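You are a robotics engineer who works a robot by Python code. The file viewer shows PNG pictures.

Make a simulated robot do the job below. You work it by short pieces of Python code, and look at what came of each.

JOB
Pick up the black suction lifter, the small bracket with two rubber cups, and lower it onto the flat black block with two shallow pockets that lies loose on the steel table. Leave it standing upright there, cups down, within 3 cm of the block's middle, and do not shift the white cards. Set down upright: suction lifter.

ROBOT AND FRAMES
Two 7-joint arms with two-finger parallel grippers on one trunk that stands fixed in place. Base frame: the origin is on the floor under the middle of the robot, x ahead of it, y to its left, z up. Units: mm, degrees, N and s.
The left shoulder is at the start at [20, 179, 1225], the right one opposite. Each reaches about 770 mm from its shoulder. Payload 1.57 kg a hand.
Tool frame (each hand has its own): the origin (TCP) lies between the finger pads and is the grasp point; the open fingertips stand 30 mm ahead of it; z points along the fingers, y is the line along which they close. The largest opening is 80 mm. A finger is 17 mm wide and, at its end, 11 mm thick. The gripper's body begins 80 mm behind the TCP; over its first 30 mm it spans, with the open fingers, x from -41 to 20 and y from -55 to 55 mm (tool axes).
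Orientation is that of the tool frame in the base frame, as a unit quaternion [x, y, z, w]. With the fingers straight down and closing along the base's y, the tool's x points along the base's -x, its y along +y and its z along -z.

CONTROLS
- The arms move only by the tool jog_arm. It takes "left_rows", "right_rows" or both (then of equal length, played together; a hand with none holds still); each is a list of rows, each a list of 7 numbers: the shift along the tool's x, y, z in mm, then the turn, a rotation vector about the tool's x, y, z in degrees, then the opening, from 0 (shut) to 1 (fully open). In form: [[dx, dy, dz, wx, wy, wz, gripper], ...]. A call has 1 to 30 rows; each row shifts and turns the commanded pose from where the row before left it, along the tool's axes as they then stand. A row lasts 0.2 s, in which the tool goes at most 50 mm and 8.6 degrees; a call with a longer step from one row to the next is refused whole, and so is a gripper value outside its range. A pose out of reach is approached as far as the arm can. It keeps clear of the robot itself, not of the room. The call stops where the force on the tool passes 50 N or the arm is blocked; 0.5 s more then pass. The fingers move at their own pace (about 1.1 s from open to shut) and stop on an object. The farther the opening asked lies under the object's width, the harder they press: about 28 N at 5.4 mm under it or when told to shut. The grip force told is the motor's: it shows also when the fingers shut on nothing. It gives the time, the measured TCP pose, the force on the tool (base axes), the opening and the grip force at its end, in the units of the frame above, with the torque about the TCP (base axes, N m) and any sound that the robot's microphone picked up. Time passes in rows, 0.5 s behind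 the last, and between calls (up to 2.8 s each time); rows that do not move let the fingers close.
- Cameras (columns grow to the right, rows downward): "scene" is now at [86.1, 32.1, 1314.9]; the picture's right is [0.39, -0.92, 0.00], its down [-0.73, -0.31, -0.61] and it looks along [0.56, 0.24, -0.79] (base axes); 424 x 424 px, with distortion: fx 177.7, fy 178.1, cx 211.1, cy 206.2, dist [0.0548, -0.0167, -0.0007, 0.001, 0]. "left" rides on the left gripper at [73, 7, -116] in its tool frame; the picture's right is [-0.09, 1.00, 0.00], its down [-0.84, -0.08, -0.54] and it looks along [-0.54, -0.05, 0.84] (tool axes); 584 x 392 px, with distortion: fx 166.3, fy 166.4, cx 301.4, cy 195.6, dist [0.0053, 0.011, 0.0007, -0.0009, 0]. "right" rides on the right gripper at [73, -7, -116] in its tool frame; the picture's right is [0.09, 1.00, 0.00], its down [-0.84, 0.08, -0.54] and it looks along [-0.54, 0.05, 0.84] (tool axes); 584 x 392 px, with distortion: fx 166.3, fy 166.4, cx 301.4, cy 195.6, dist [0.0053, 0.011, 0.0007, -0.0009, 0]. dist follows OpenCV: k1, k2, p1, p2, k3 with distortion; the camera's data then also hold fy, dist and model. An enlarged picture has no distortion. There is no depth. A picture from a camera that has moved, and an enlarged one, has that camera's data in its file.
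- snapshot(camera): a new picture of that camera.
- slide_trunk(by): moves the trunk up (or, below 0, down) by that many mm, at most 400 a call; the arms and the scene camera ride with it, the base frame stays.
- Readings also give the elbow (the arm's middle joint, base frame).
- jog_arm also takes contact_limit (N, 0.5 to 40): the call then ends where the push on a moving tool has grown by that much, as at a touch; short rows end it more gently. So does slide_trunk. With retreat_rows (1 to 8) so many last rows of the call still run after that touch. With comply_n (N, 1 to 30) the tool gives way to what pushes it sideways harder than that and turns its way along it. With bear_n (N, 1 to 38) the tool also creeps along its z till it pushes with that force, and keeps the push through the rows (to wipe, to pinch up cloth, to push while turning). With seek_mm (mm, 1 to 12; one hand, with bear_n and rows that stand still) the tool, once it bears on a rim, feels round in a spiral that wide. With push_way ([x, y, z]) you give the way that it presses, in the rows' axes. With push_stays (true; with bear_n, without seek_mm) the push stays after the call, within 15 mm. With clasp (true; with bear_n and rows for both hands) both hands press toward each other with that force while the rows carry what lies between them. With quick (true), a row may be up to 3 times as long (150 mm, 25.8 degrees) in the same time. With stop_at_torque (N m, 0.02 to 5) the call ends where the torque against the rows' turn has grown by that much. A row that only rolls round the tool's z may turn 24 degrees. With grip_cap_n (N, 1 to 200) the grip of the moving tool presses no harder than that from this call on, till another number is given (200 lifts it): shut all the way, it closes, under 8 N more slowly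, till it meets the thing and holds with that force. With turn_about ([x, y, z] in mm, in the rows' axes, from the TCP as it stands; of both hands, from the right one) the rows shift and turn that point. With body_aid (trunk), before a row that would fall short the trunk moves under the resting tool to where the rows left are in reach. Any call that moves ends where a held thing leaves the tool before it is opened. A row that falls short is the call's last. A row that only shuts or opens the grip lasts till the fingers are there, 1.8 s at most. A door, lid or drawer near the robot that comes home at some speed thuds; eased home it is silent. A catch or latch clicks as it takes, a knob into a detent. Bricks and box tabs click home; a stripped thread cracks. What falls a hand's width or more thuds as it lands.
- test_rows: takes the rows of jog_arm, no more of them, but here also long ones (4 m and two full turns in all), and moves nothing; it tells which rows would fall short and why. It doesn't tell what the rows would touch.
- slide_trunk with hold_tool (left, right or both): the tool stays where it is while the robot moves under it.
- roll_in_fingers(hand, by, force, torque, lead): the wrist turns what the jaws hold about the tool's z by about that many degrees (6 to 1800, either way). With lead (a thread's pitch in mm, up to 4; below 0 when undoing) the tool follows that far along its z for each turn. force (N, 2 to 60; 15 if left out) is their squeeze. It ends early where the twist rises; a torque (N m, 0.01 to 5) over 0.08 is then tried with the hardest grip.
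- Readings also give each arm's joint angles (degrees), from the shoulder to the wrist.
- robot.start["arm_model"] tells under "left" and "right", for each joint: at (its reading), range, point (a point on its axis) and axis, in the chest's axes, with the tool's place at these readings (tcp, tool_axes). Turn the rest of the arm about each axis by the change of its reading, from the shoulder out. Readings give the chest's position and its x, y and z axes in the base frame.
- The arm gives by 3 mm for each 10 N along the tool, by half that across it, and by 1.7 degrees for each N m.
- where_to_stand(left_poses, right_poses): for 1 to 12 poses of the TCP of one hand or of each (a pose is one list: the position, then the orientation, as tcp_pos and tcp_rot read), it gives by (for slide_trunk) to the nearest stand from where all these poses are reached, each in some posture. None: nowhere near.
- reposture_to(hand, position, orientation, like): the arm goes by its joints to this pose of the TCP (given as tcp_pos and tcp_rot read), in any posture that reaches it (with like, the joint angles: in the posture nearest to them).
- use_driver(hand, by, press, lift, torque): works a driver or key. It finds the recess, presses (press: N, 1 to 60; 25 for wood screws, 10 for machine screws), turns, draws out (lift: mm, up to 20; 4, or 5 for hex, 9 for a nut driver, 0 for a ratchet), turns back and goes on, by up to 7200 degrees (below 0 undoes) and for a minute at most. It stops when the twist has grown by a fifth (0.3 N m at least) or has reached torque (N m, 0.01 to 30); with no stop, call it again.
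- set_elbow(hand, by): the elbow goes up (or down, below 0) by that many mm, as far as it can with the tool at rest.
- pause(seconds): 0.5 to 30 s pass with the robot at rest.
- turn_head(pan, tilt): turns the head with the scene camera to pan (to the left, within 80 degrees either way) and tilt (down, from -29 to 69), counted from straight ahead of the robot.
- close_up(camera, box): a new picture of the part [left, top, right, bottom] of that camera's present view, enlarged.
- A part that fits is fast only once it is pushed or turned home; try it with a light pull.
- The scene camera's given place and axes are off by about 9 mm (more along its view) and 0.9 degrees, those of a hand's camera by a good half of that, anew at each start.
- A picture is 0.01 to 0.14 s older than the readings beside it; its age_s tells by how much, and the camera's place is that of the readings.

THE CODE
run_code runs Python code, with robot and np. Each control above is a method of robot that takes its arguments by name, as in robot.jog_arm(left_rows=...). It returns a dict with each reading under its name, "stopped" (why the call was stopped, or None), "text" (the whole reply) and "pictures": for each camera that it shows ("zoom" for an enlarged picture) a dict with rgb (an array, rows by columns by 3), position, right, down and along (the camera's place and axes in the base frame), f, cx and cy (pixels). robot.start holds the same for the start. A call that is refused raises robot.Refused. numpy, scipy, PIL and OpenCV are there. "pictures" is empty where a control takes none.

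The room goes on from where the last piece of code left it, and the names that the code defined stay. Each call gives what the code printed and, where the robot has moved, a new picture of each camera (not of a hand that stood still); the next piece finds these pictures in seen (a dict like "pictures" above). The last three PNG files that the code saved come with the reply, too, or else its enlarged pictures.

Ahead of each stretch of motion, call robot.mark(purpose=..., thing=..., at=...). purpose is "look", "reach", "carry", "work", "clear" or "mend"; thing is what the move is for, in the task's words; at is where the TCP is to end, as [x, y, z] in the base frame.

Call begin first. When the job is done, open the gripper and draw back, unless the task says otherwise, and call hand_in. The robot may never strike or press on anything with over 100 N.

Request:
begin()

```text
The code runs in /workdir/runs/start0.
time: 0.0
left_tcp_pos: [293.4, 354.6, 1009.9]
left_tcp_rot: [0.0, 1.0, 0.0, 0.0]
left_contact_force: [0.2, -0.1, 0.2]
left_ft_torque: [0.0, 0.03, 0.02]
left_gripper_width: 79.9
left_finger_force: 0.1
left_joint angles: [5.3, 88.1, -5.0, 121.1, 88.5, -91.3, 31.3]
left_elbow: [49.3, 468.9, 1215.6]
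right_tcp_pos: [452.9, -290.7, 1039.4]
right_tcp_rot: [0.0, 1.0, 0.0, 0.0]
right_contact_force: [-0.5, -0.3, -0.6]
right_ft_torque: [0.03, -0.02, 0.02]
right_gripper_width: 80.0
right_finger_force: 0.0
right_joint angles: [74.9, 52.8, -62.3, 86.2, -100.4, 104.7, -150.1]
right_elbow: [215.6, -393.8, 1185.1]
trunk travel left (down, up): [-278.0, 292.0]
chest position: [-0.1, 0.6, 1224.7]
chest axes: [[1.0, 0.0, 0.0], [0.0, 1.0, 0.0], [0.0, 0.0, 1.0]]
head pan, tilt: [22.9, 52.4]
at 0 s; pictures: scene, right, left
```

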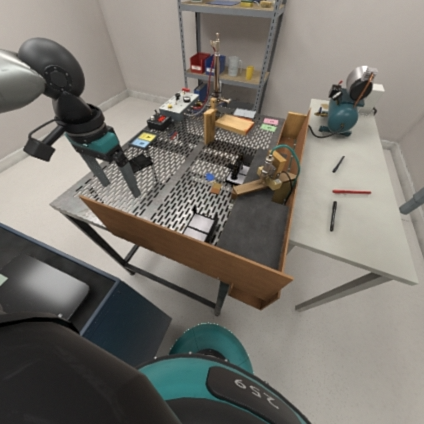

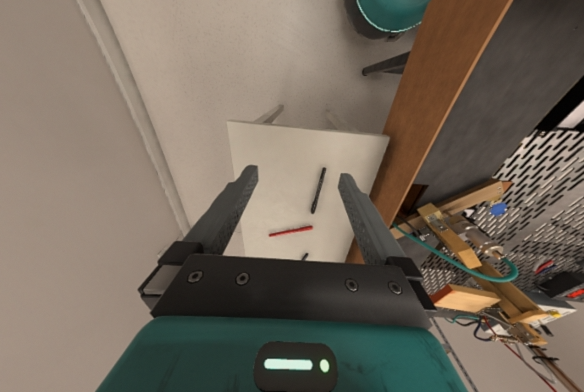

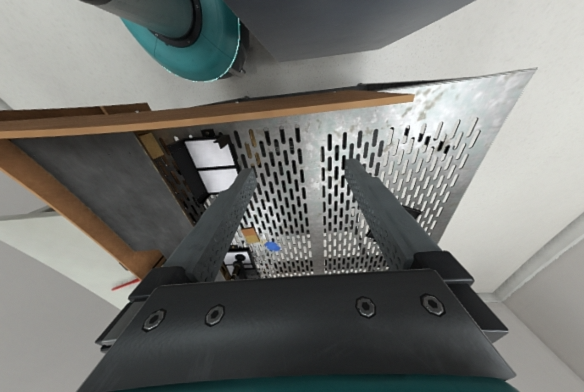

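```python
from PIL import Image
print(robot.start.keys())
for k,p in robot.start['pictures'].items():
    print(k,{a:b for a,b in p.items() if a!='rgb'})
r=robot.close_up(camera="scene",box=[130,90,300,260])
z=r['pictures']['zoom'];print({a:b for a,b in z.items() if a!='rgb'}, z['rgb'].shape)
r=robot.close_up(camera="scene",box=[195,135,275,215])
r=robot.close_up(camera="scene",box=[110,120,190,200])
```

```text
dict_keys(['stopped', 'text', 'time', 'left_tcp_pos', 'left_tcp_rot', 'left_contact_force', 'left_ft_torque', 'left_gripper_width', 'left_finger_force', 'left_joint angles', 'left_elbow', 'right_tcp_pos', 'right_tcp_rot', 'right_contact_force', 'right_ft_torque', 'right_gripper_width', 'right_finger_force', 'right_joint angles', 'right_elbow', 'trunk travel left (down, up)', 'chest position', 'chest axes', 'head pan, tilt', 'pictures', 'arm_model'])
scene {'position': array([  86.1,   32.1, 1314.9]), 'right': array([ 0.3895, -0.921 ,  0.    ]), 'down': array([-0.7292, -0.3084, -0.6108]), 'along': array([ 0.5626,  0.2379, -0.7918]), 'f': 177.7, 'cx': 211.1, 'cy': 206.2, 'fy': 178.1, 'dist': array([ 0.0548, -0.0167, -0.0007,  0.001 ,  0.    ]), 'model': 'radial', 'age_s': 0.028}
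right {'position': array([ 380.4, -296.9, 1156.5]), 'right': array([-8.96e-02,  9.96e-01, -3.00e-04]), 'down': array([0.8369, 0.0755, 0.5421]), 'along': array([ 0.5399,  0.0484, -0.8403]), 'f': 166.3, 'cx': 301.4, 'cy': 195.6, 'fy': 166.4, 'dist': array([ 0.0053,  0.011 ,  0.0007, -0.0009,  0.    ]), 'model': 'radial', 'age_s': 0.041}
left {'position': array([ 220.2,  360.2, 1125.5]), 'right': array([ 9.130e-02,  9.958e-01, -3.000e-04]), 'down': array([ 0.8371, -0.0766,  0.5416]), 'along': array([ 0.5393, -0.0497, -0.8407]), 'f': 166.3, 'cx': 301.4, 'cy': 195.6, 'fy': 166.4, 'dist': array([ 0.0053,  0.011 ,  0.0007, -0.0009,  0.    ]), 'model': 'radial', 'age_s': 0.024}
{'position': array([  86.1,   32.1, 1314.9]), 'right': array([ 0.3895, -0.921 ,  0.    ]), 'down': array([-0.7292, -0.3084, -0.6108]), 'along': array([ 0.5626,  0.2379, -0.7918]), 'f': 449.1, 'cx': 202.7, 'cy': 287.9, 'age_s': 0.028} (424, 424, 3)
at 0 s; pictures: 002_zoom.png, 003_zoom.png, 004_zoom.png
```

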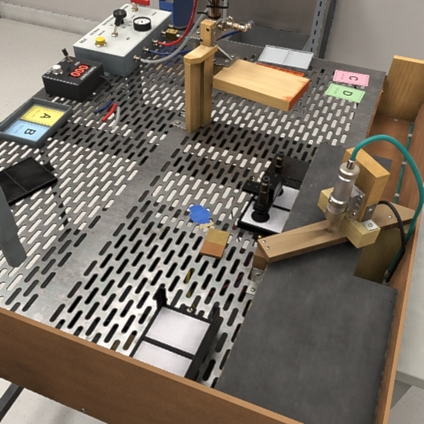

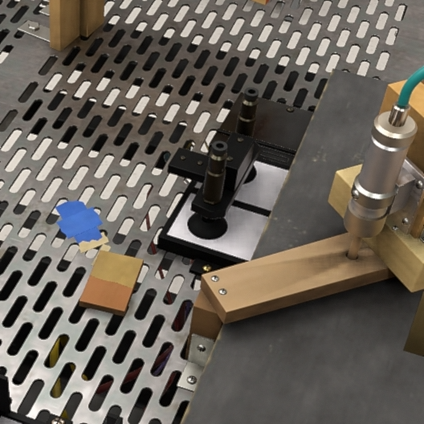

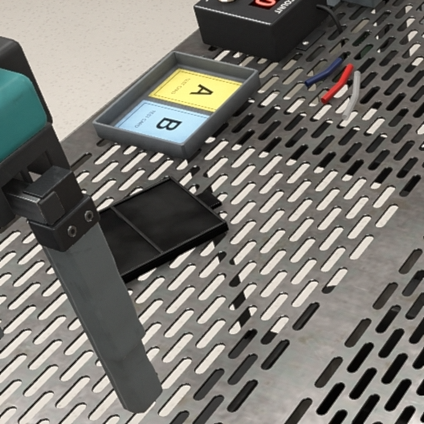

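```python
Z={}
def cu(cam,box,name,scale=2):
    r=robot.close_up(camera=cam,box=box)
    z=r['pictures']['zoom']; Z[name]=z
    im=Image.fromarray(z['rgb']); im=im.resize((im.width*scale,im.height*scale),Image.LANCZOS); im.save(name+'.png')
    print(name,{a:b for a,b in z.items() if a!='rgb'}, z['rgb'].shape)
    return z
cu('scene',[215,145,265,195],'s1')
cu('left',[205,225,295,285],'l1')
cu('left',[340,180,440,260],'l2')
```

```text
s1 {'position': array([  86.1,   32.1, 1314.9]), 'right': array([ 0.3895, -0.921 ,  0.    ]), 'down': array([-0.7292, -0.3084, -0.6108]), 'along': array([ 0.5626,  0.2379, -0.7918]), 'f': 1513.6, 'cx': -32.6, 'cy': 517.6, 'age_s': 0.028} (424, 424, 3)
l1 {'position': array([ 220.2,  360.2, 1125.5]), 'right': array([ 9.130e-02,  9.958e-01, -3.000e-04]), 'down': array([ 0.8371, -0.0766,  0.5416]), 'along': array([ 0.5393, -0.0497, -0.8407]), 'f': 1084.4, 'cx': 625.2, 'cy': -189.9, 'age_s': 0.024} (391, 584, 3)
l2 {'position': array([ 220.2,  360.2, 1125.5]), 'right': array([ 9.130e-02,  9.958e-01, -3.000e-04]), 'down': array([ 0.8371, -0.0766,  0.5416]), 'along': array([ 0.5393, -0.0497, -0.8407]), 'f': 815.3, 'cx': -140.2, 'cy': 76.4, 'age_s': 0.024} (391, 584, 3)
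at 0 s; pictures: s1.png, l1.png, l2.png
```

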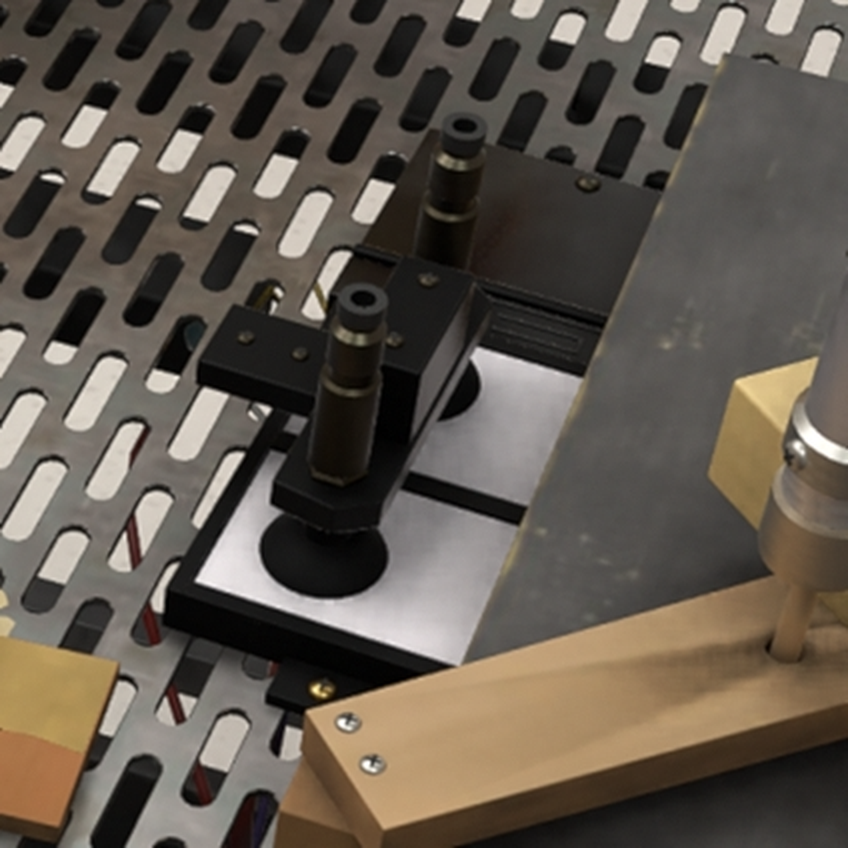

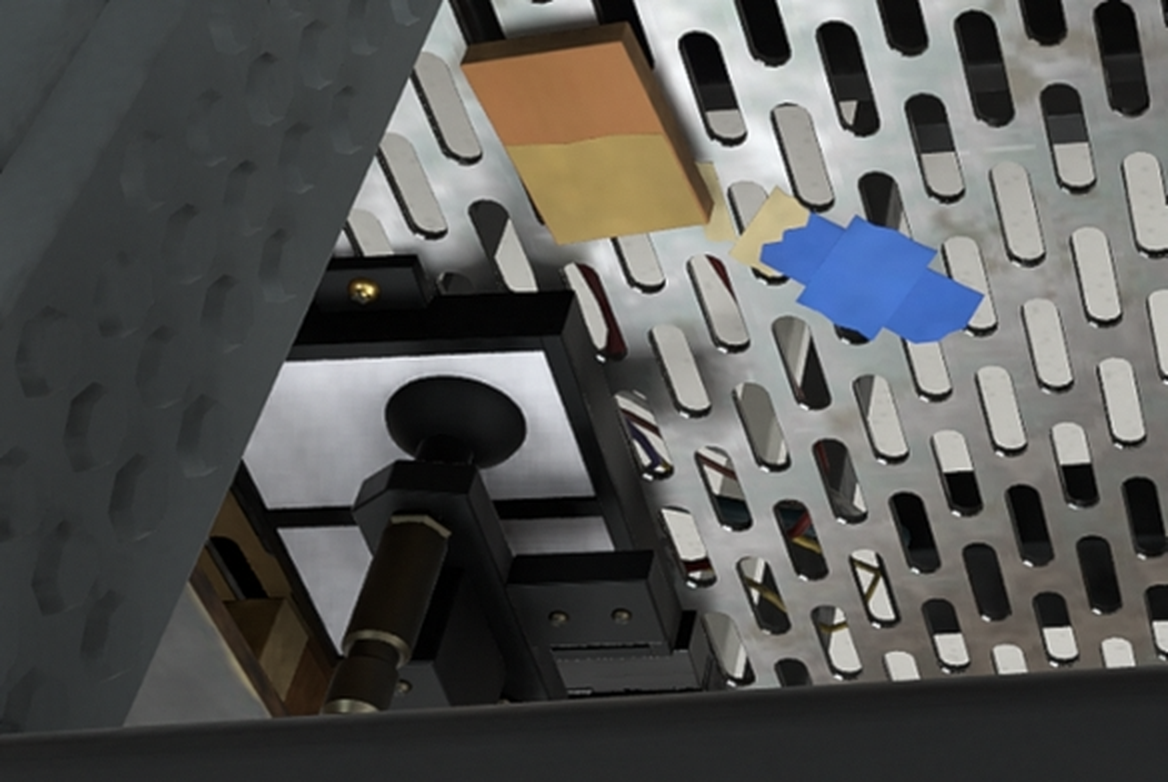

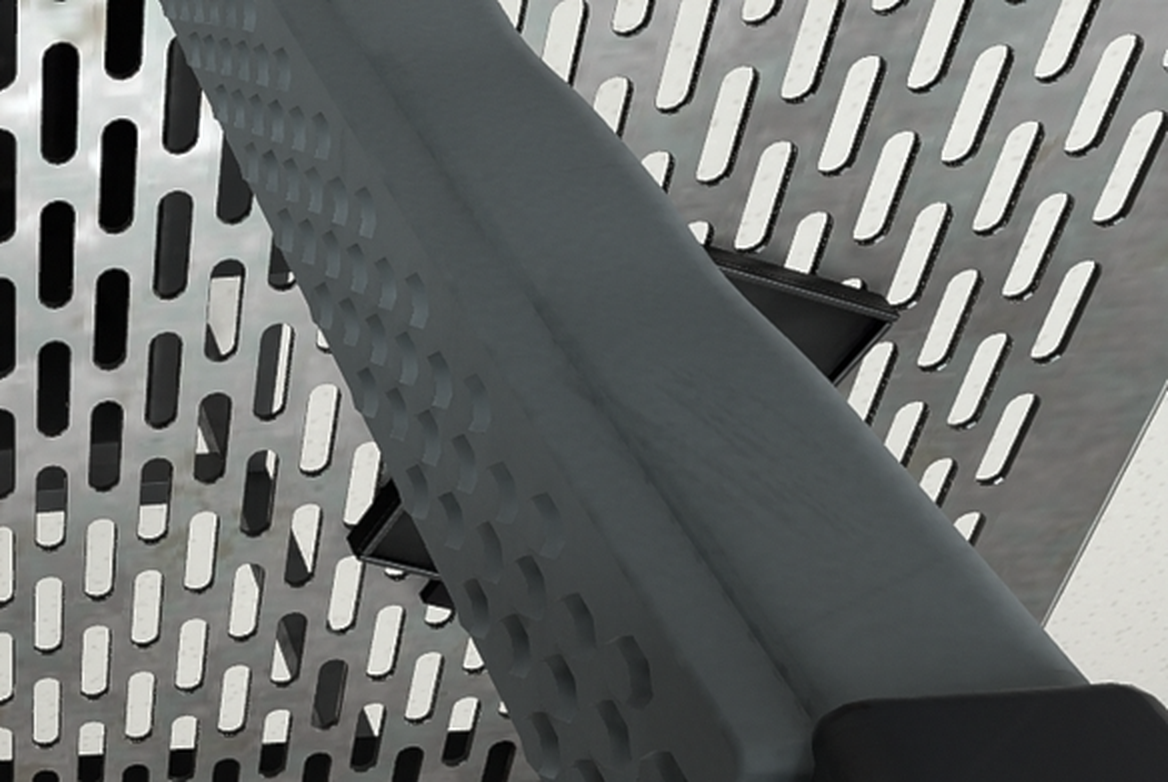

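```python
import cv2
def ray(c,u,v):
    if 'dist' in c:
        K=np.array([[c['f'],0,c['cx']],[0,c['fy'],c['cy']],[0,0,1]])
        x,y=cv2.undistortPoints(np.array([[[u,v]]],float),K,np.array(c['dist']))[0,0]
    else:
        x=(u-c['cx'])/c['f'];y=(v-c['cy'])/c['f']
    d=x*np.array(c['right'])+y*np.array(c['down'])+np.array(c['along'])
    return np.array(c['position'],float),d/np.linalg.norm(d)
def zr(name,u,v,s=2):
    return ray(Z[name],(u+.5)/s-.5,(v+.5)/s-.5)
def tri(*rs):
    A=np.zeros((3,3));b=np.zeros(3)
    for o,d in rs:
        M=np.eye(3)-np.outer(d,d);A+=M;b+=M@o
    p=np.linalg.solve(A,b)
    return p.round(1),[round(float(np.linalg.norm(np.cross(p-o,d))),1) for o,d in rs]
def onz(r,z):
    o,d=r;return (o+d*(z-o[2])/d[2]).round(1)
for n,a,b in [('cup',(324,553),(455,421)),('brass',(322,689),(363,291)),('cardc',(196,580),(544,352)),('scr1',(246,338),(621,616)),('scr2',(300,353),(558,618)),('scr3',(394,340),(404,687)),('wood',(119,661),(556,244))]:
    print(n,tri(zr('s1',*a),zr('l1',*b)))
cu('scene',[215,130,315,230],'s2')
cu('right',[400,170,584,330],'r1')
cu('scene',[120,140,165,185],'s3')
```

```text
cup (array([602.6, 151.7, 823.9]), [0.7, 0.7])
brass (array([567.9, 139.8, 816.5]), [1.0, 1.0])
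cardc (array([583.2, 176.4, 823. ]), [0.7, 0.7])
scr1 (array([638.1, 185.7, 849.1]), [0.4, 0.4])
scr2 (array([637.5, 172.1, 849.3]), [0.3, 0.3])
scr3 (array([627. , 148.1, 869.4]), [0.7, 0.7])
wood (array([556.1, 185. , 818.2]), [0.6, 0.6])
s2 {'position': array([  86.1,   32.1, 1314.9]), 'right': array([ 0.3895, -0.921 ,  0.    ]), 'down': array([-0.7292, -0.3084, -0.6108]), 'along': array([ 0.5626,  0.2379, -0.7918]), 'f': 761.1, 'cx': -14.7, 'cy': 322.3, 'age_s': 0.028} (424, 424, 3)
r1 {'position': array([ 380.4, -296.9, 1156.5]), 'right': array([-8.96e-02,  9.96e-01, -3.00e-04]), 'down': array([0.8369, 0.0755, 0.5421]), 'along': array([ 0.5399,  0.0484, -0.8403]), 'f': 412.9, 'cx': -154.3, 'cy': 63.4, 'age_s': 0.041} (391, 584, 3)
s3 {'position': array([  86.1,   32.1, 1314.9]), 'right': array([ 0.3895, -0.921 ,  0.    ]), 'down': array([-0.7292, -0.3084, -0.6108]), 'along': array([ 0.5626,  0.2379, -0.7918]), 'f': 1693.1, 'cx': 857.9, 'cy': 622.7, 'age_s': 0.028} (424, 424, 3)
at 0 s; pictures: s2.png, r1.png, s3.png
```

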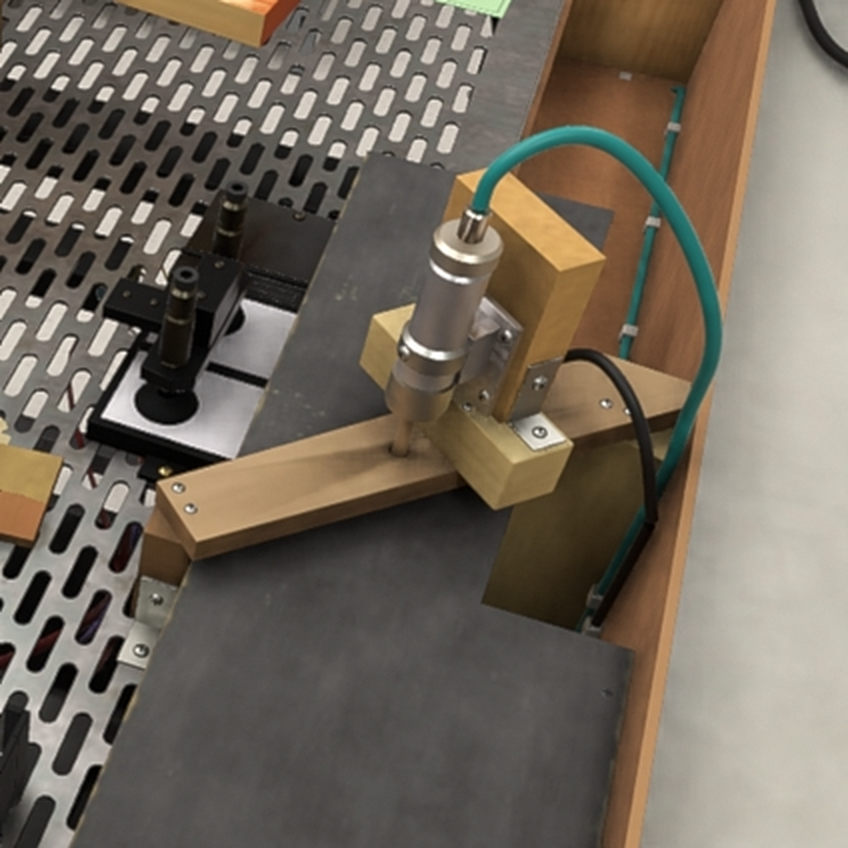

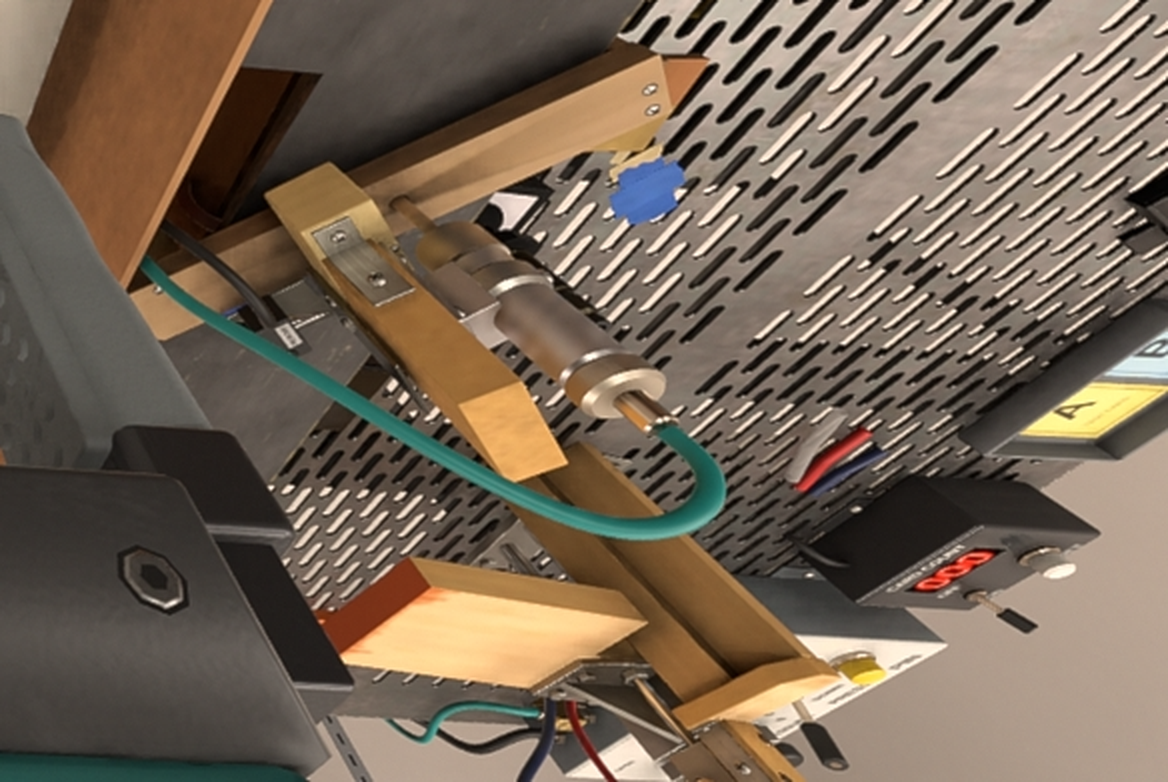

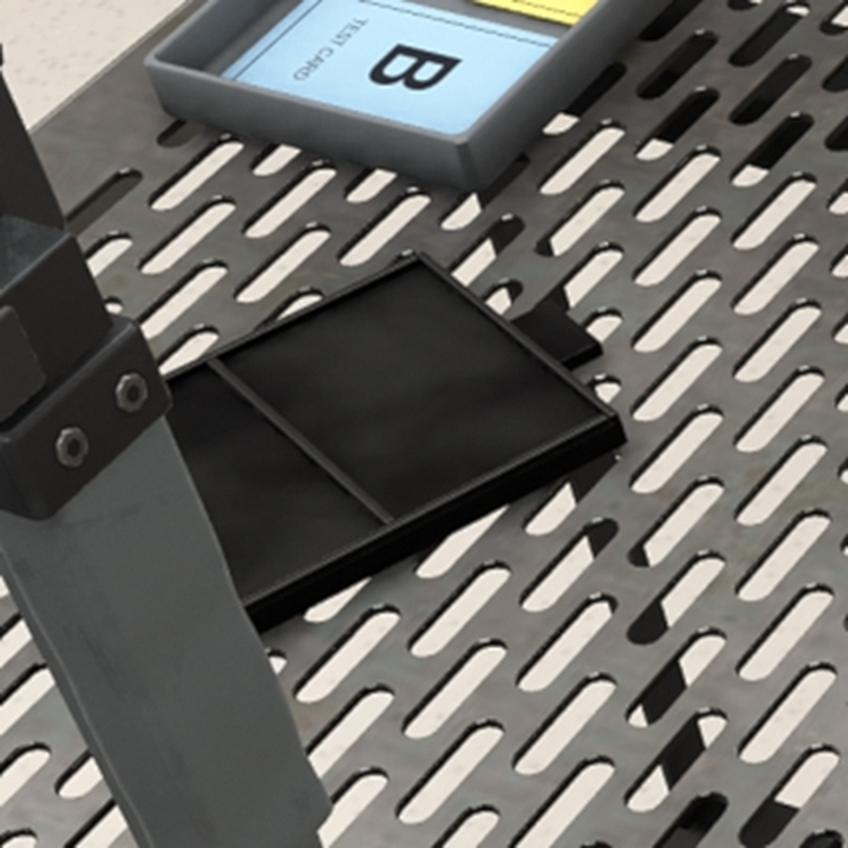

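```python
for n,a,b in [('fit top',(478,212),(657,424)),('screwA',(179,488),(652,110)),('screwB',(191,509),(649,89)),('plate scr',(540,433),(338,238)),('post c1',(605,259),(459,405)),('post c2',(558,271),(521,381)),('post c3',(457,177),(567,463)),('rodhole',(399,451),(400,204))]:
    print(n,tri(zr('s2',*a),zr('r1',*b)))
print('block corner',tri(zr('s3',619,416),zr('l2',359,558)))
print('block corner bot',tri(zr('s3',627,440),zr('l2',347,540)))
for z in (820,824):
  print(z,[onz(zr('s3',*p),z) for p in [(619,416),(420,253),(210,360),(392,524)]],onz(zr('l2',897,316),z))
# stems
for x in (602.6,):
    o,d=zr('s1',363,298); print('near stem top',o+d*(x-o[0])/d[0])
o,d=zr('s1',464,126)
for z in (890,895,900,905): print(onz((o,d),z), onz(zr('s1',363,298),z))
print('centre block top',[onz(zr('s1',*p),869) for p in [(403,257),(476,276),(418,374),(428,279),(394,340)]])
print('arm top',[onz(zr('s1',*p),849) for p in [(234,304),(197,360),(310,388),(322,328)]])
print('far cup edge',onz(zr('s1',481,385),824),'near cup',onz(zr('s1',388,555),824),onz(zr('s1',260,550),824))
print('gray plate',[onz(zr('s1',*p),z) for z in (830,850,870) for p in [(722,57),(464,662)]])
cu('scene',[170,20,290,150],'s4')
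cu('scene',[170,190,240,260],'s5')
```

```text
fit top (array([580.9,  42.7, 977.7]), [2.2, 2.2])
screwA (array([524.7, 123.8, 856.5]), [2.9, 2.9])
screwB (array([515.4, 115.6, 856.3]), [2.8, 2.8])
plate scr (array([581.1,  -5.8, 886.9]), [3.0, 3.0])
post c1 (array([594.7,  -5.2, 962. ]), [2.6, 2.6])
post c2 (array([581.3,   9.5, 961.6]), [2.4, 2.4])
post c3 (array([622.8,  55. , 962. ]), [2.4, 2.4])
rodhole (array([581.8,  44.7, 856.7]), [3.3, 3.3])
block corner (array([552.7, 496.7, 826.6]), [0.9, 0.9])
block corner bot (array([551.1, 495. , 821.6]), [0.8, 0.8])
820 [array([560.2, 503.7, 820. ]), array([592.8, 582.1, 820. ]), array([540.4, 602.4, 820. ]), array([509.3, 528.7, 820. ])] [487.6 617.  820. ]
824 [array([556.4, 499.9, 824. ]), array([588.7, 577.6, 824. ]), array([536.7, 597.8, 824. ]), array([505.9, 524.7, 824. ])] [484.1 613.6 824. ]
near stem top [602.6        150.89771091 897.35547879]
[679.7 150.7 890. ] [611.7 153.  890. ]
[672.7 149.3 895. ] [605.5 151.6 895. ]
[665.7 147.9 900. ] [599.3 150.1 900. ]
[658.8 146.5 905. ] [593.1 148.7 905. ]
centre block top [array([655.4, 155. , 869. ]), array([655.4, 137.4, 869. ]), array([617.2, 139.4, 869. ]), array([650. , 147.3, 869. ]), array([626.3, 147.9, 869. ])]
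arm top [array([648.3, 192.4, 849. ]), array([625.6, 193.5, 849. ]), array([626.5, 165.9, 849. ]), array([648.1, 170.2, 849. ])]
far cup edge [672.9 134.8 824. ] near cup [606.6 137.5 824. ] [596.5 165.5 824. ]
gray plate [array([820. , 112.3, 830. ]), array([573.9, 110. , 830. ]), array([789.8, 109. , 850. ]), array([553.8, 106.8, 850. ]), array([759.5, 105.7, 870. ]), array([533.6, 103.6, 870. ])]
s4 {'position': array([  86.1,   32.1, 1314.9]), 'right': array([ 0.3895, -0.921 ,  0.    ]), 'down': array([-0.7292, -0.3084, -0.6108]), 'along': array([ 0.5626,  0.2379, -0.7918]), 'f': 610.8, 'cx': 148.5, 'cy': 613.4, 'age_s': 0.028} (424, 424, 3)
s5 {'position': array([  86.1,   32.1, 1314.9]), 'right': array([ 0.3895, -0.921 ,  0.    ]), 'down': array([-0.7292, -0.3084, -0.6108]), 'along': array([ 0.5626,  0.2379, -0.7918]), 'f': 1078.9, 'cx': 248.8, 'cy': 98.8, 'age_s': 0.028} (424, 424, 3)
at 0 s; pictures: s4.png, s5.png
```

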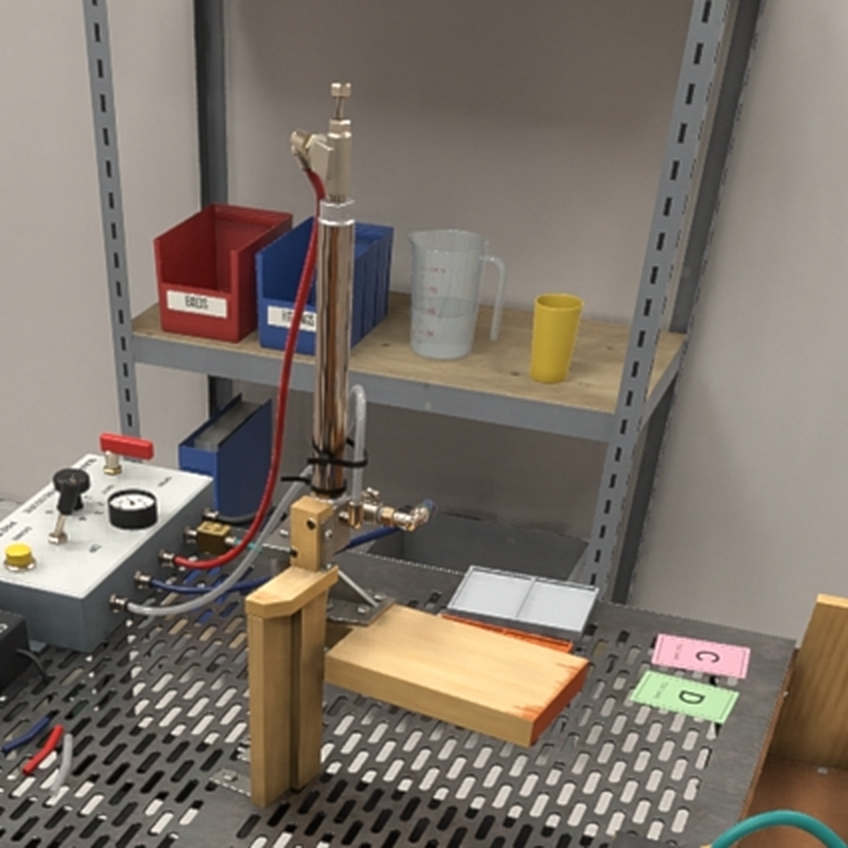

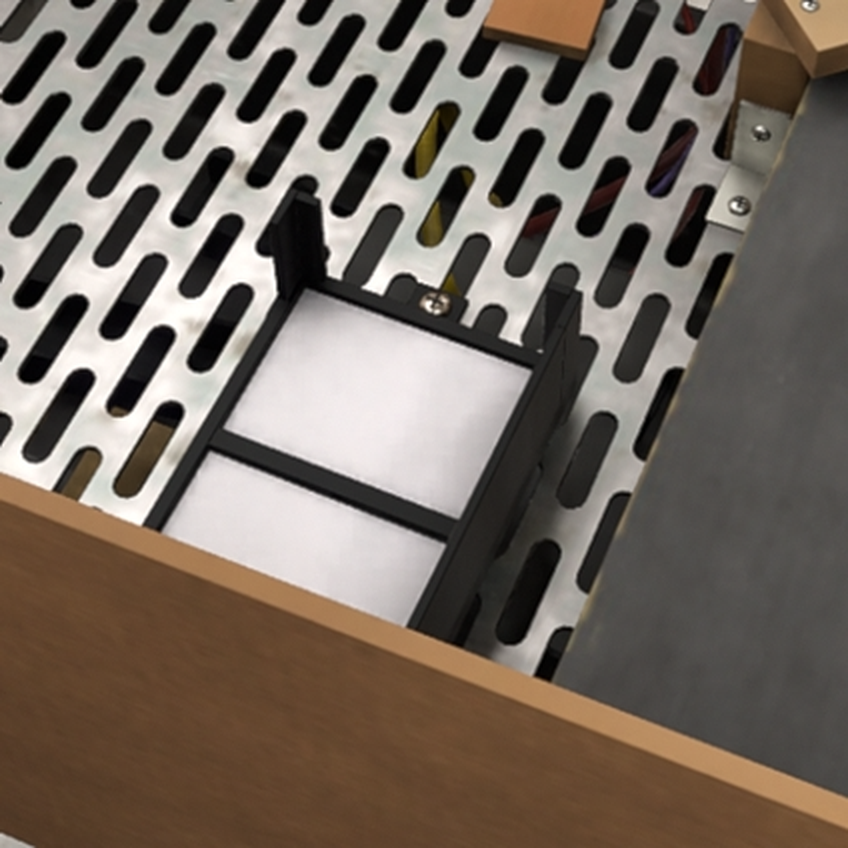

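```python
from scipy.spatial.transform import Rotation as R
cu('scene',[0,30,180,210],'s6')
print('post foot',onz(zr('s4',262,808),812),onz(zr('s4',320,775),812))
print('post top',tri(zr('s4',248,600),zr('r1',835,680)), tri(zr('s4',533,715),zr('r1',412,558)))
def plan(p0,q0,pts,grips):
    """pts: list of (pos, Rotation) -> rows"""
    rows=[];p=np.array(p0,float);Q=R.from_quat(q0)
    for (pp,QQ),g in zip(pts,grips):
        d=Q.inv().apply(np.array(pp,float)-p); w=(Q.inv()*QQ).as_rotvec(degrees=True)
        rows.append([*map(float,d),*map(float,w),float(g)]);p=np.array(pp,float);Q=QQ
    return rows
D=R.from_quat([0,1,0,0])
def yaw(a): return R.from_euler('z',a,degrees=True)*D
p0=np.array(robot.start['left_tcp_pos'])
print(robot.test_rows(left_rows=plan(p0,[0,1,0,0],[([636,149,950],yaw(-2)),([636,149,882],yaw(-2)),([636,149,960],yaw(-2)),([520,559,940],yaw(-23)),([520,559,880],yaw(-23))],[.6]*5))['text'])
print(robot.start['arm_model']['left'])
```

```text
s6 {'position': array([  86.1,   32.1, 1314.9]), 'right': array([ 0.3895, -0.921 ,  0.    ]), 'down': array([-0.7292, -0.3084, -0.6108]), 'along': array([ 0.5626,  0.2379, -0.7918]), 'f': 434.2, 'cx': 497.5, 'cy': 414.1, 'age_s': 0.028} (424, 424, 3)
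post foot [778.6 352.2 812. ] [832.7 330.  812. ]
post top (array([825.4, 379.2, 934.9]), [3.3, 3.3]) (array([833.8, 182.7, 882.8]), [6.7, 6.7])
left hand would fall short: row 1, 2, 3, 4, 5 (row 1: the arm is stretched; short by 66.0 mm and 0.0 degrees; no clear posture reaches the last pose from here; with body_aid the robot looks for a place from which the rows are in reach)
{'at': [5.28, 88.07, -4.96, 121.09, 88.51, -91.27, 31.27], 'range': [[-66.0, 170.0], [-23.0, 147.0], [-147.0, 147.0], [2.0, 144.0], [-164.0, 164.0], [-115.0, 115.0], [-172.0, 172.0]], 'point': [[20.0, 113.2, 0.0], [20.0, 179.2, 0.0], [20.3, 266.5, -2.9], [49.2, 470.2, -9.6], [137.4, 449.8, -8.5], [293.7, 355.0, -4.4], [293.7, 355.0, -59.4]], 'axis': [[0.0, -1.0, 0.0], [0.9958, 0.0, 0.092], [-0.0031, -0.9994, 0.0336], [0.0054, -0.0336, -0.9994], [-0.8548, 0.5185, -0.0221], [-0.5187, -0.855, 0.0], [0.0, -0.0001, 1.0]], 'slides': [False, False, False, False, False, False, False], 'tcp': [293.7, 355.0, -214.4], 'tool_axes': [[-1.0, -0.0004, 0.0], [-0.0004, 1.0, 0.0001], [0.0, 0.0001, -1.0]]}
at 0 s; pictures: scene, s6.png
```

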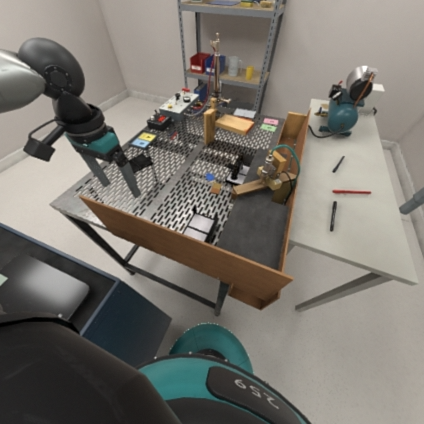

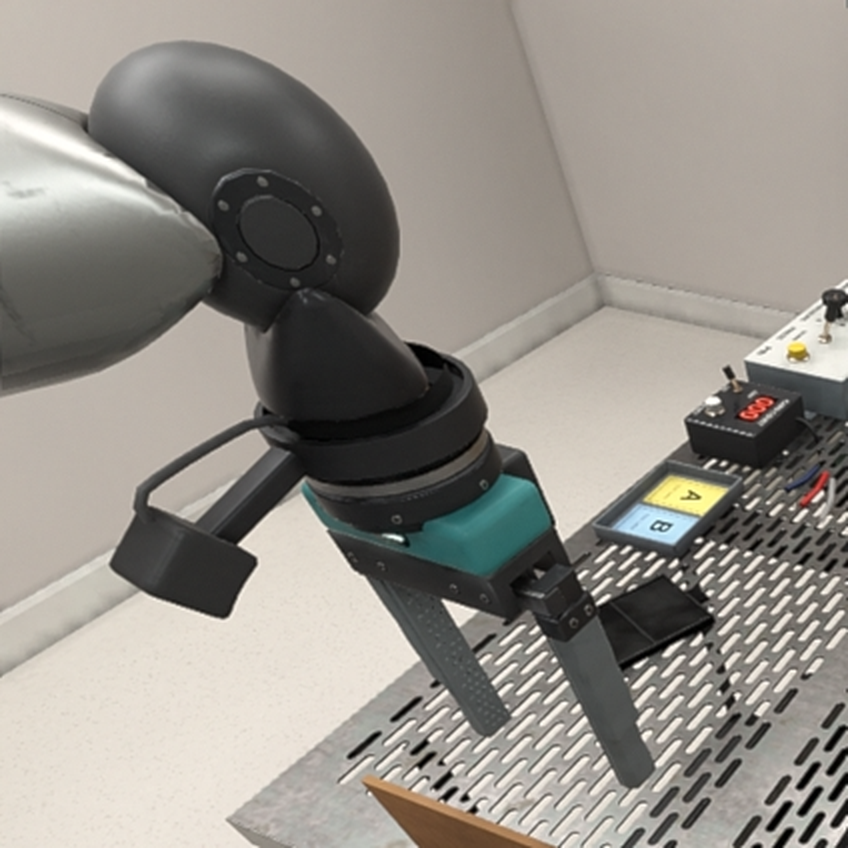

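```python
def ori(a,th): return R.from_euler('z',a,degrees=True)*R.from_euler('y',-th,degrees=True)*D
print(ori(0,30).apply([0,0,1]))
def placepose(a,th,c=(520,559),z=883):
    off=R.from_euler('z',a,degrees=True).apply([-5,-3,0])
    return np.array([c[0],c[1],z])+off
for dz in (80,110,140):
  for th in (30,):
    for a in (-23,-10,-5,0,5):
        pp=placepose(a,th)+[0,0,dz]
        pts=[([598,147,939+dz],ori(-2,th)),([631,147,883+dz],ori(-2,th)),([625,150,943+dz],ori(-2,th)),(pp+[0,0,40],ori(a,th)),(pp,ori(a,th))]
        w=pp-ori(a,th).apply([0,0,210])
        print(dz,th,a,round(np.linalg.norm(w-[20,179,1225])),robot.test_rows(left_rows=plan(p0,[0,1,0,0],pts,[.6]*5))['text'][:170])
S=robot.start['pictures']
print('red pen',tri(ray(S['scene'],333,191),ray(S['right'],312,228)))
print('white table corner',tri(ray(S['scene'],416,283),ray(S['right'],227,121)))
print('board top left',tri(ray(S['scene'],80,196),ray(S['left'],414,97)))
```

```text
[ 0.5        0.        -0.8660254]
80 30 -23 584 left hand would fall short: row 4, 5 (row 4: the arm is stretched; short by 30.0 mm and 1.0 degrees; no clear posture reaches the last pose from here; it does with the to
80 30 -10 562 every row is in reach
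80 30 -5 555 every row is in reach
80 30 0 548 every row is in reach
80 30 5 542 every row is in reach
110 30 -23 581 left hand would fall short: row 4, 5 (row 4: the arm is stretched; short by 26.0 mm and 1.0 degrees; no clear posture reaches the last pose from here; it does with the to
110 30 -10 559 every row is in reach
110 30 -5 552 every row is in reach
110 30 0 545 every row is in reach
110 30 5 539 every row is in reach
140 30 -23 579 left hand would fall short: row 4, 5 (row 4: the arm is stretched; short by 29.0 mm and 1.0 degrees; no clear posture reaches the last pose from here; it does with the to
140 30 -10 557 every row is in reach
140 30 -5 550 every row is in reach
140 30 0 543 every row is in reach
140 30 5 537 every row is in reach
red pen (array([ 747.5, -230.7,  764.8]), [3.3, 3.3])
white table corner (array([ 458.1, -456.8,  751.2]), [0.9, 0.9])
board top left (array([233.7, 450. , 969.9]), [1.3, 1.3])
at 0 s; pictures: scene
```

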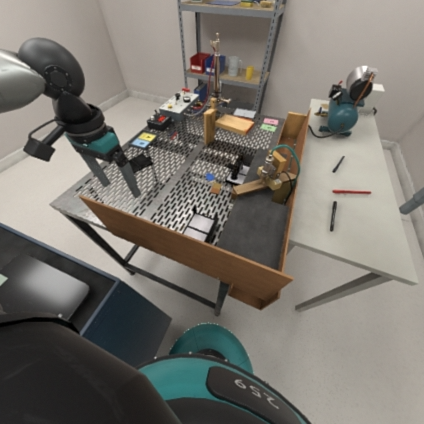

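```python
from scipy.spatial.transform import Slerp
def ease(n):
    t=np.arange(1,n+1)/n; return t*t*(3-2*t)
def line(pa,Qa,pb,Qb,n):
    sl=Slerp([0,1],R.concatenate([Qa,Qb]))
    return [(np.array(pa)+(np.array(pb,float)-pa)*s,sl(min(s,1))) for s in ease(n)]
def show(r):
    print(r['text'])
T1=np.array([596,148,1024.]);Q1=ori(-2,30)
pts=line(p0,D,T1,Q1,12)
rows=plan(p0,[0,1,0,0],pts,1-0.45*ease(12))
t=robot.test_rows(left_rows=rows)['text'];print(t)
if 'every row' in t:
    robot.mark(purpose='reach',thing='suction lifter',at=T1.tolist())
    r=robot.jog_arm(left_rows=rows);show(r)
    cu('left',[240,130,360,250],'l3')
    cu('scene',[115,140,165,190],'s7')
```

```text
every row is in reach
time: 2.9
left_tcp_pos: [597.2, 148.2, 1023.7]
left_tcp_rot: [0.017, 0.966, -0.003, 0.257]
left_contact_force: [0.3, -0.5, 0.0]
left_ft_torque: [-0.02, 0.0, 0.01]
left_gripper_width: 44.2
left_finger_force: 0.0
left_joint angles: [63.3, 24.6, -46.5, 76.9, 40.4, -86.9, 31.5]
left_elbow: [273.4, 281.9, 1120.1]
right_tcp_pos: [452.9, -290.7, 1039.4]
right_tcp_rot: [0.0, 1.0, 0.0, 0.0]
right_contact_force: [0.6, 0.8, 0.2]
right_ft_torque: [-0.01, 0.0, -0.03]
right_gripper_width: 80.0
right_finger_force: 0.0
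right_joint angles: [74.9, 52.8, -62.3, 86.2, -100.4, 104.7, -150.1]
right_elbow: [213.7, -395.5, 1188.4]
left joints allow a turn about the tool's z of: [220.0, -190.0]
trunk travel left (down, up): [-278.0, 292.0]
chest position: [-0.1, 0.6, 1224.9]
chest axes: [[1.0, 0.0, 0.0], [0.0, 1.0, 0.0], [0.0, 0.0, 1.0]]
head pan, tilt: [22.9, 52.4]
l3 {'position': array([ 476.7,  156.2, 1087. ]), 'right': array([0.1123, 0.9923, 0.0514]), 'down': array([ 0.4541, -0.0972,  0.8856]), 'along': array([ 0.8839, -0.0762, -0.4615]), 'f': 543.5, 'cx': 296.3, 'cy': 214.0, 'age_s': 0.036} (391, 584, 3)
s7 {'position': array([  86.1,   32.2, 1315.1]), 'right': array([ 0.3895, -0.921 ,  0.    ]), 'down': array([-0.7292, -0.3084, -0.6108]), 'along': array([ 0.5626,  0.2379, -0.7918]), 'f': 1523.5, 'cx': 814.2, 'cy': 560.3, 'age_s': 0.039} (424, 424, 3)
at 3 s; pictures: scene, left, l3.png, s7.png
```

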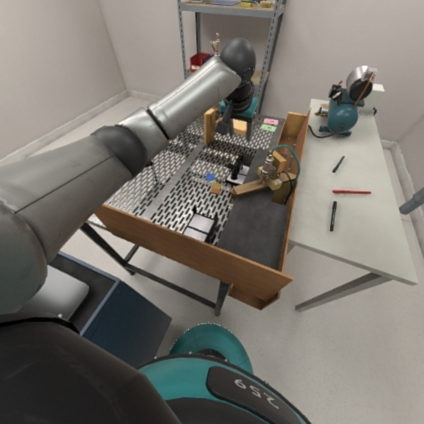

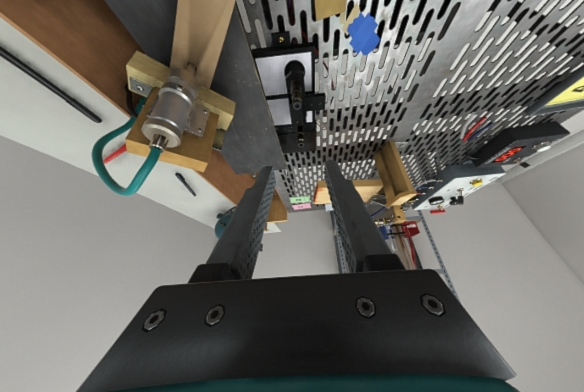

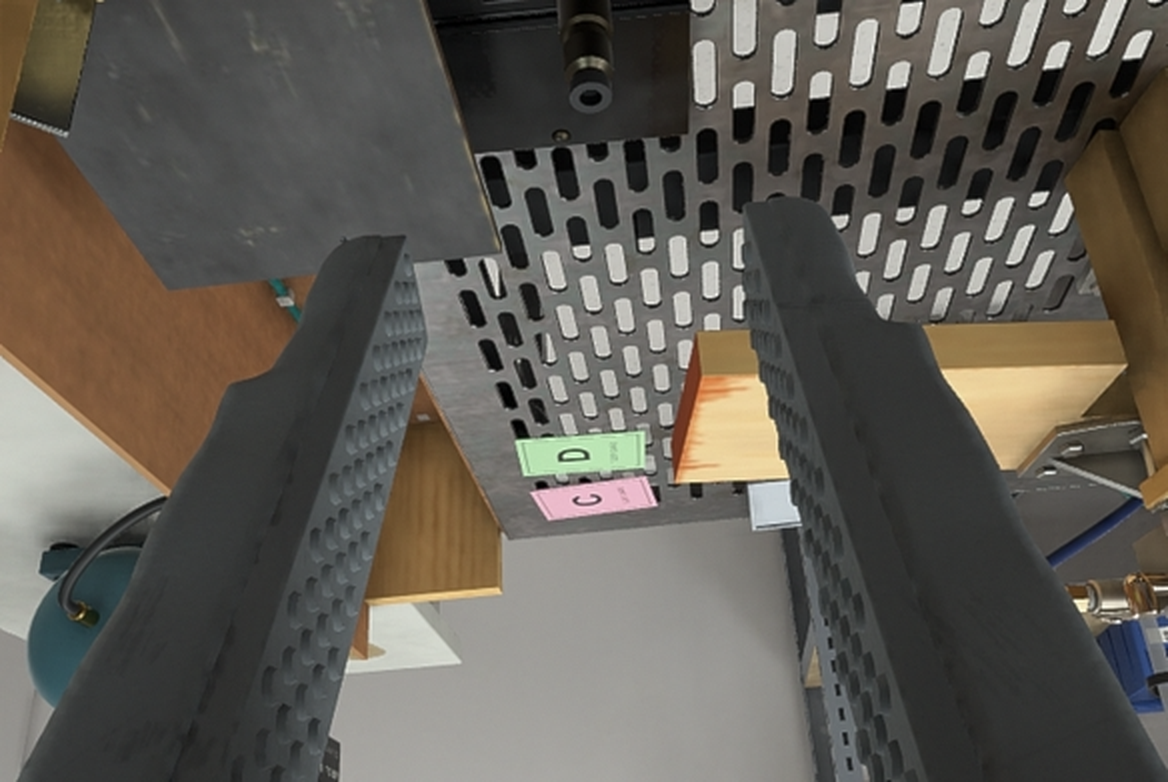

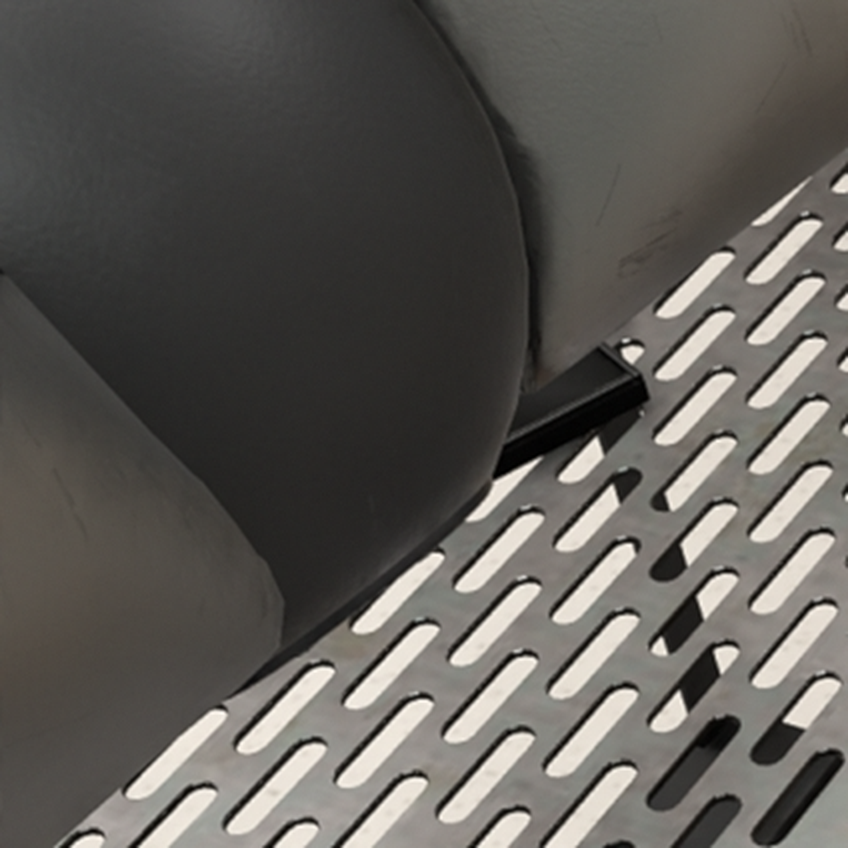

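```python
def bright(name,g=0.5,scale=2):
    a=(255*(Z[name]['rgb']/255.)**g).astype(np.uint8)
    im=Image.fromarray(a); im.resize((im.width*scale,im.height*scale),Image.LANCZOS).save(name+'.png')
cu('left',[240,50,360,150],'l4');bright('l4')
cu('left',[260,75,340,130],'l5');bright('l5')
cu('scene',[218,150,258,190],'s8');bright('s8')
```

```text
l4 {'position': array([ 476.7,  156.2, 1087. ]), 'right': array([0.1123, 0.9923, 0.0514]), 'down': array([ 0.4541, -0.0972,  0.8856]), 'along': array([ 0.8839, -0.0762, -0.4615]), 'f': 659.2, 'cx': 297.3, 'cy': 571.7, 'age_s': 0.036} (391, 584, 3)
l5 {'position': array([ 476.7,  156.2, 1087. ]), 'right': array([0.1123, 0.9923, 0.0514]), 'down': array([ 0.4541, -0.0972,  0.8856]), 'along': array([ 0.8839, -0.0762, -0.4615]), 'f': 1193.9, 'cx': 301.6, 'cy': 861.6, 'age_s': 0.036} (391, 584, 3)
s8 {'position': array([  86.1,   32.2, 1315.1]), 'right': array([ 0.3895, -0.921 ,  0.    ]), 'down': array([-0.7292, -0.3084, -0.6108]), 'along': array([ 0.5626,  0.2379, -0.7918]), 'f': 1889.6, 'cx': -72.6, 'cy': 593.6, 'age_s': 0.039} (424, 424, 3)
at 3 s; pictures: l4.png, l5.png, s8.png
```

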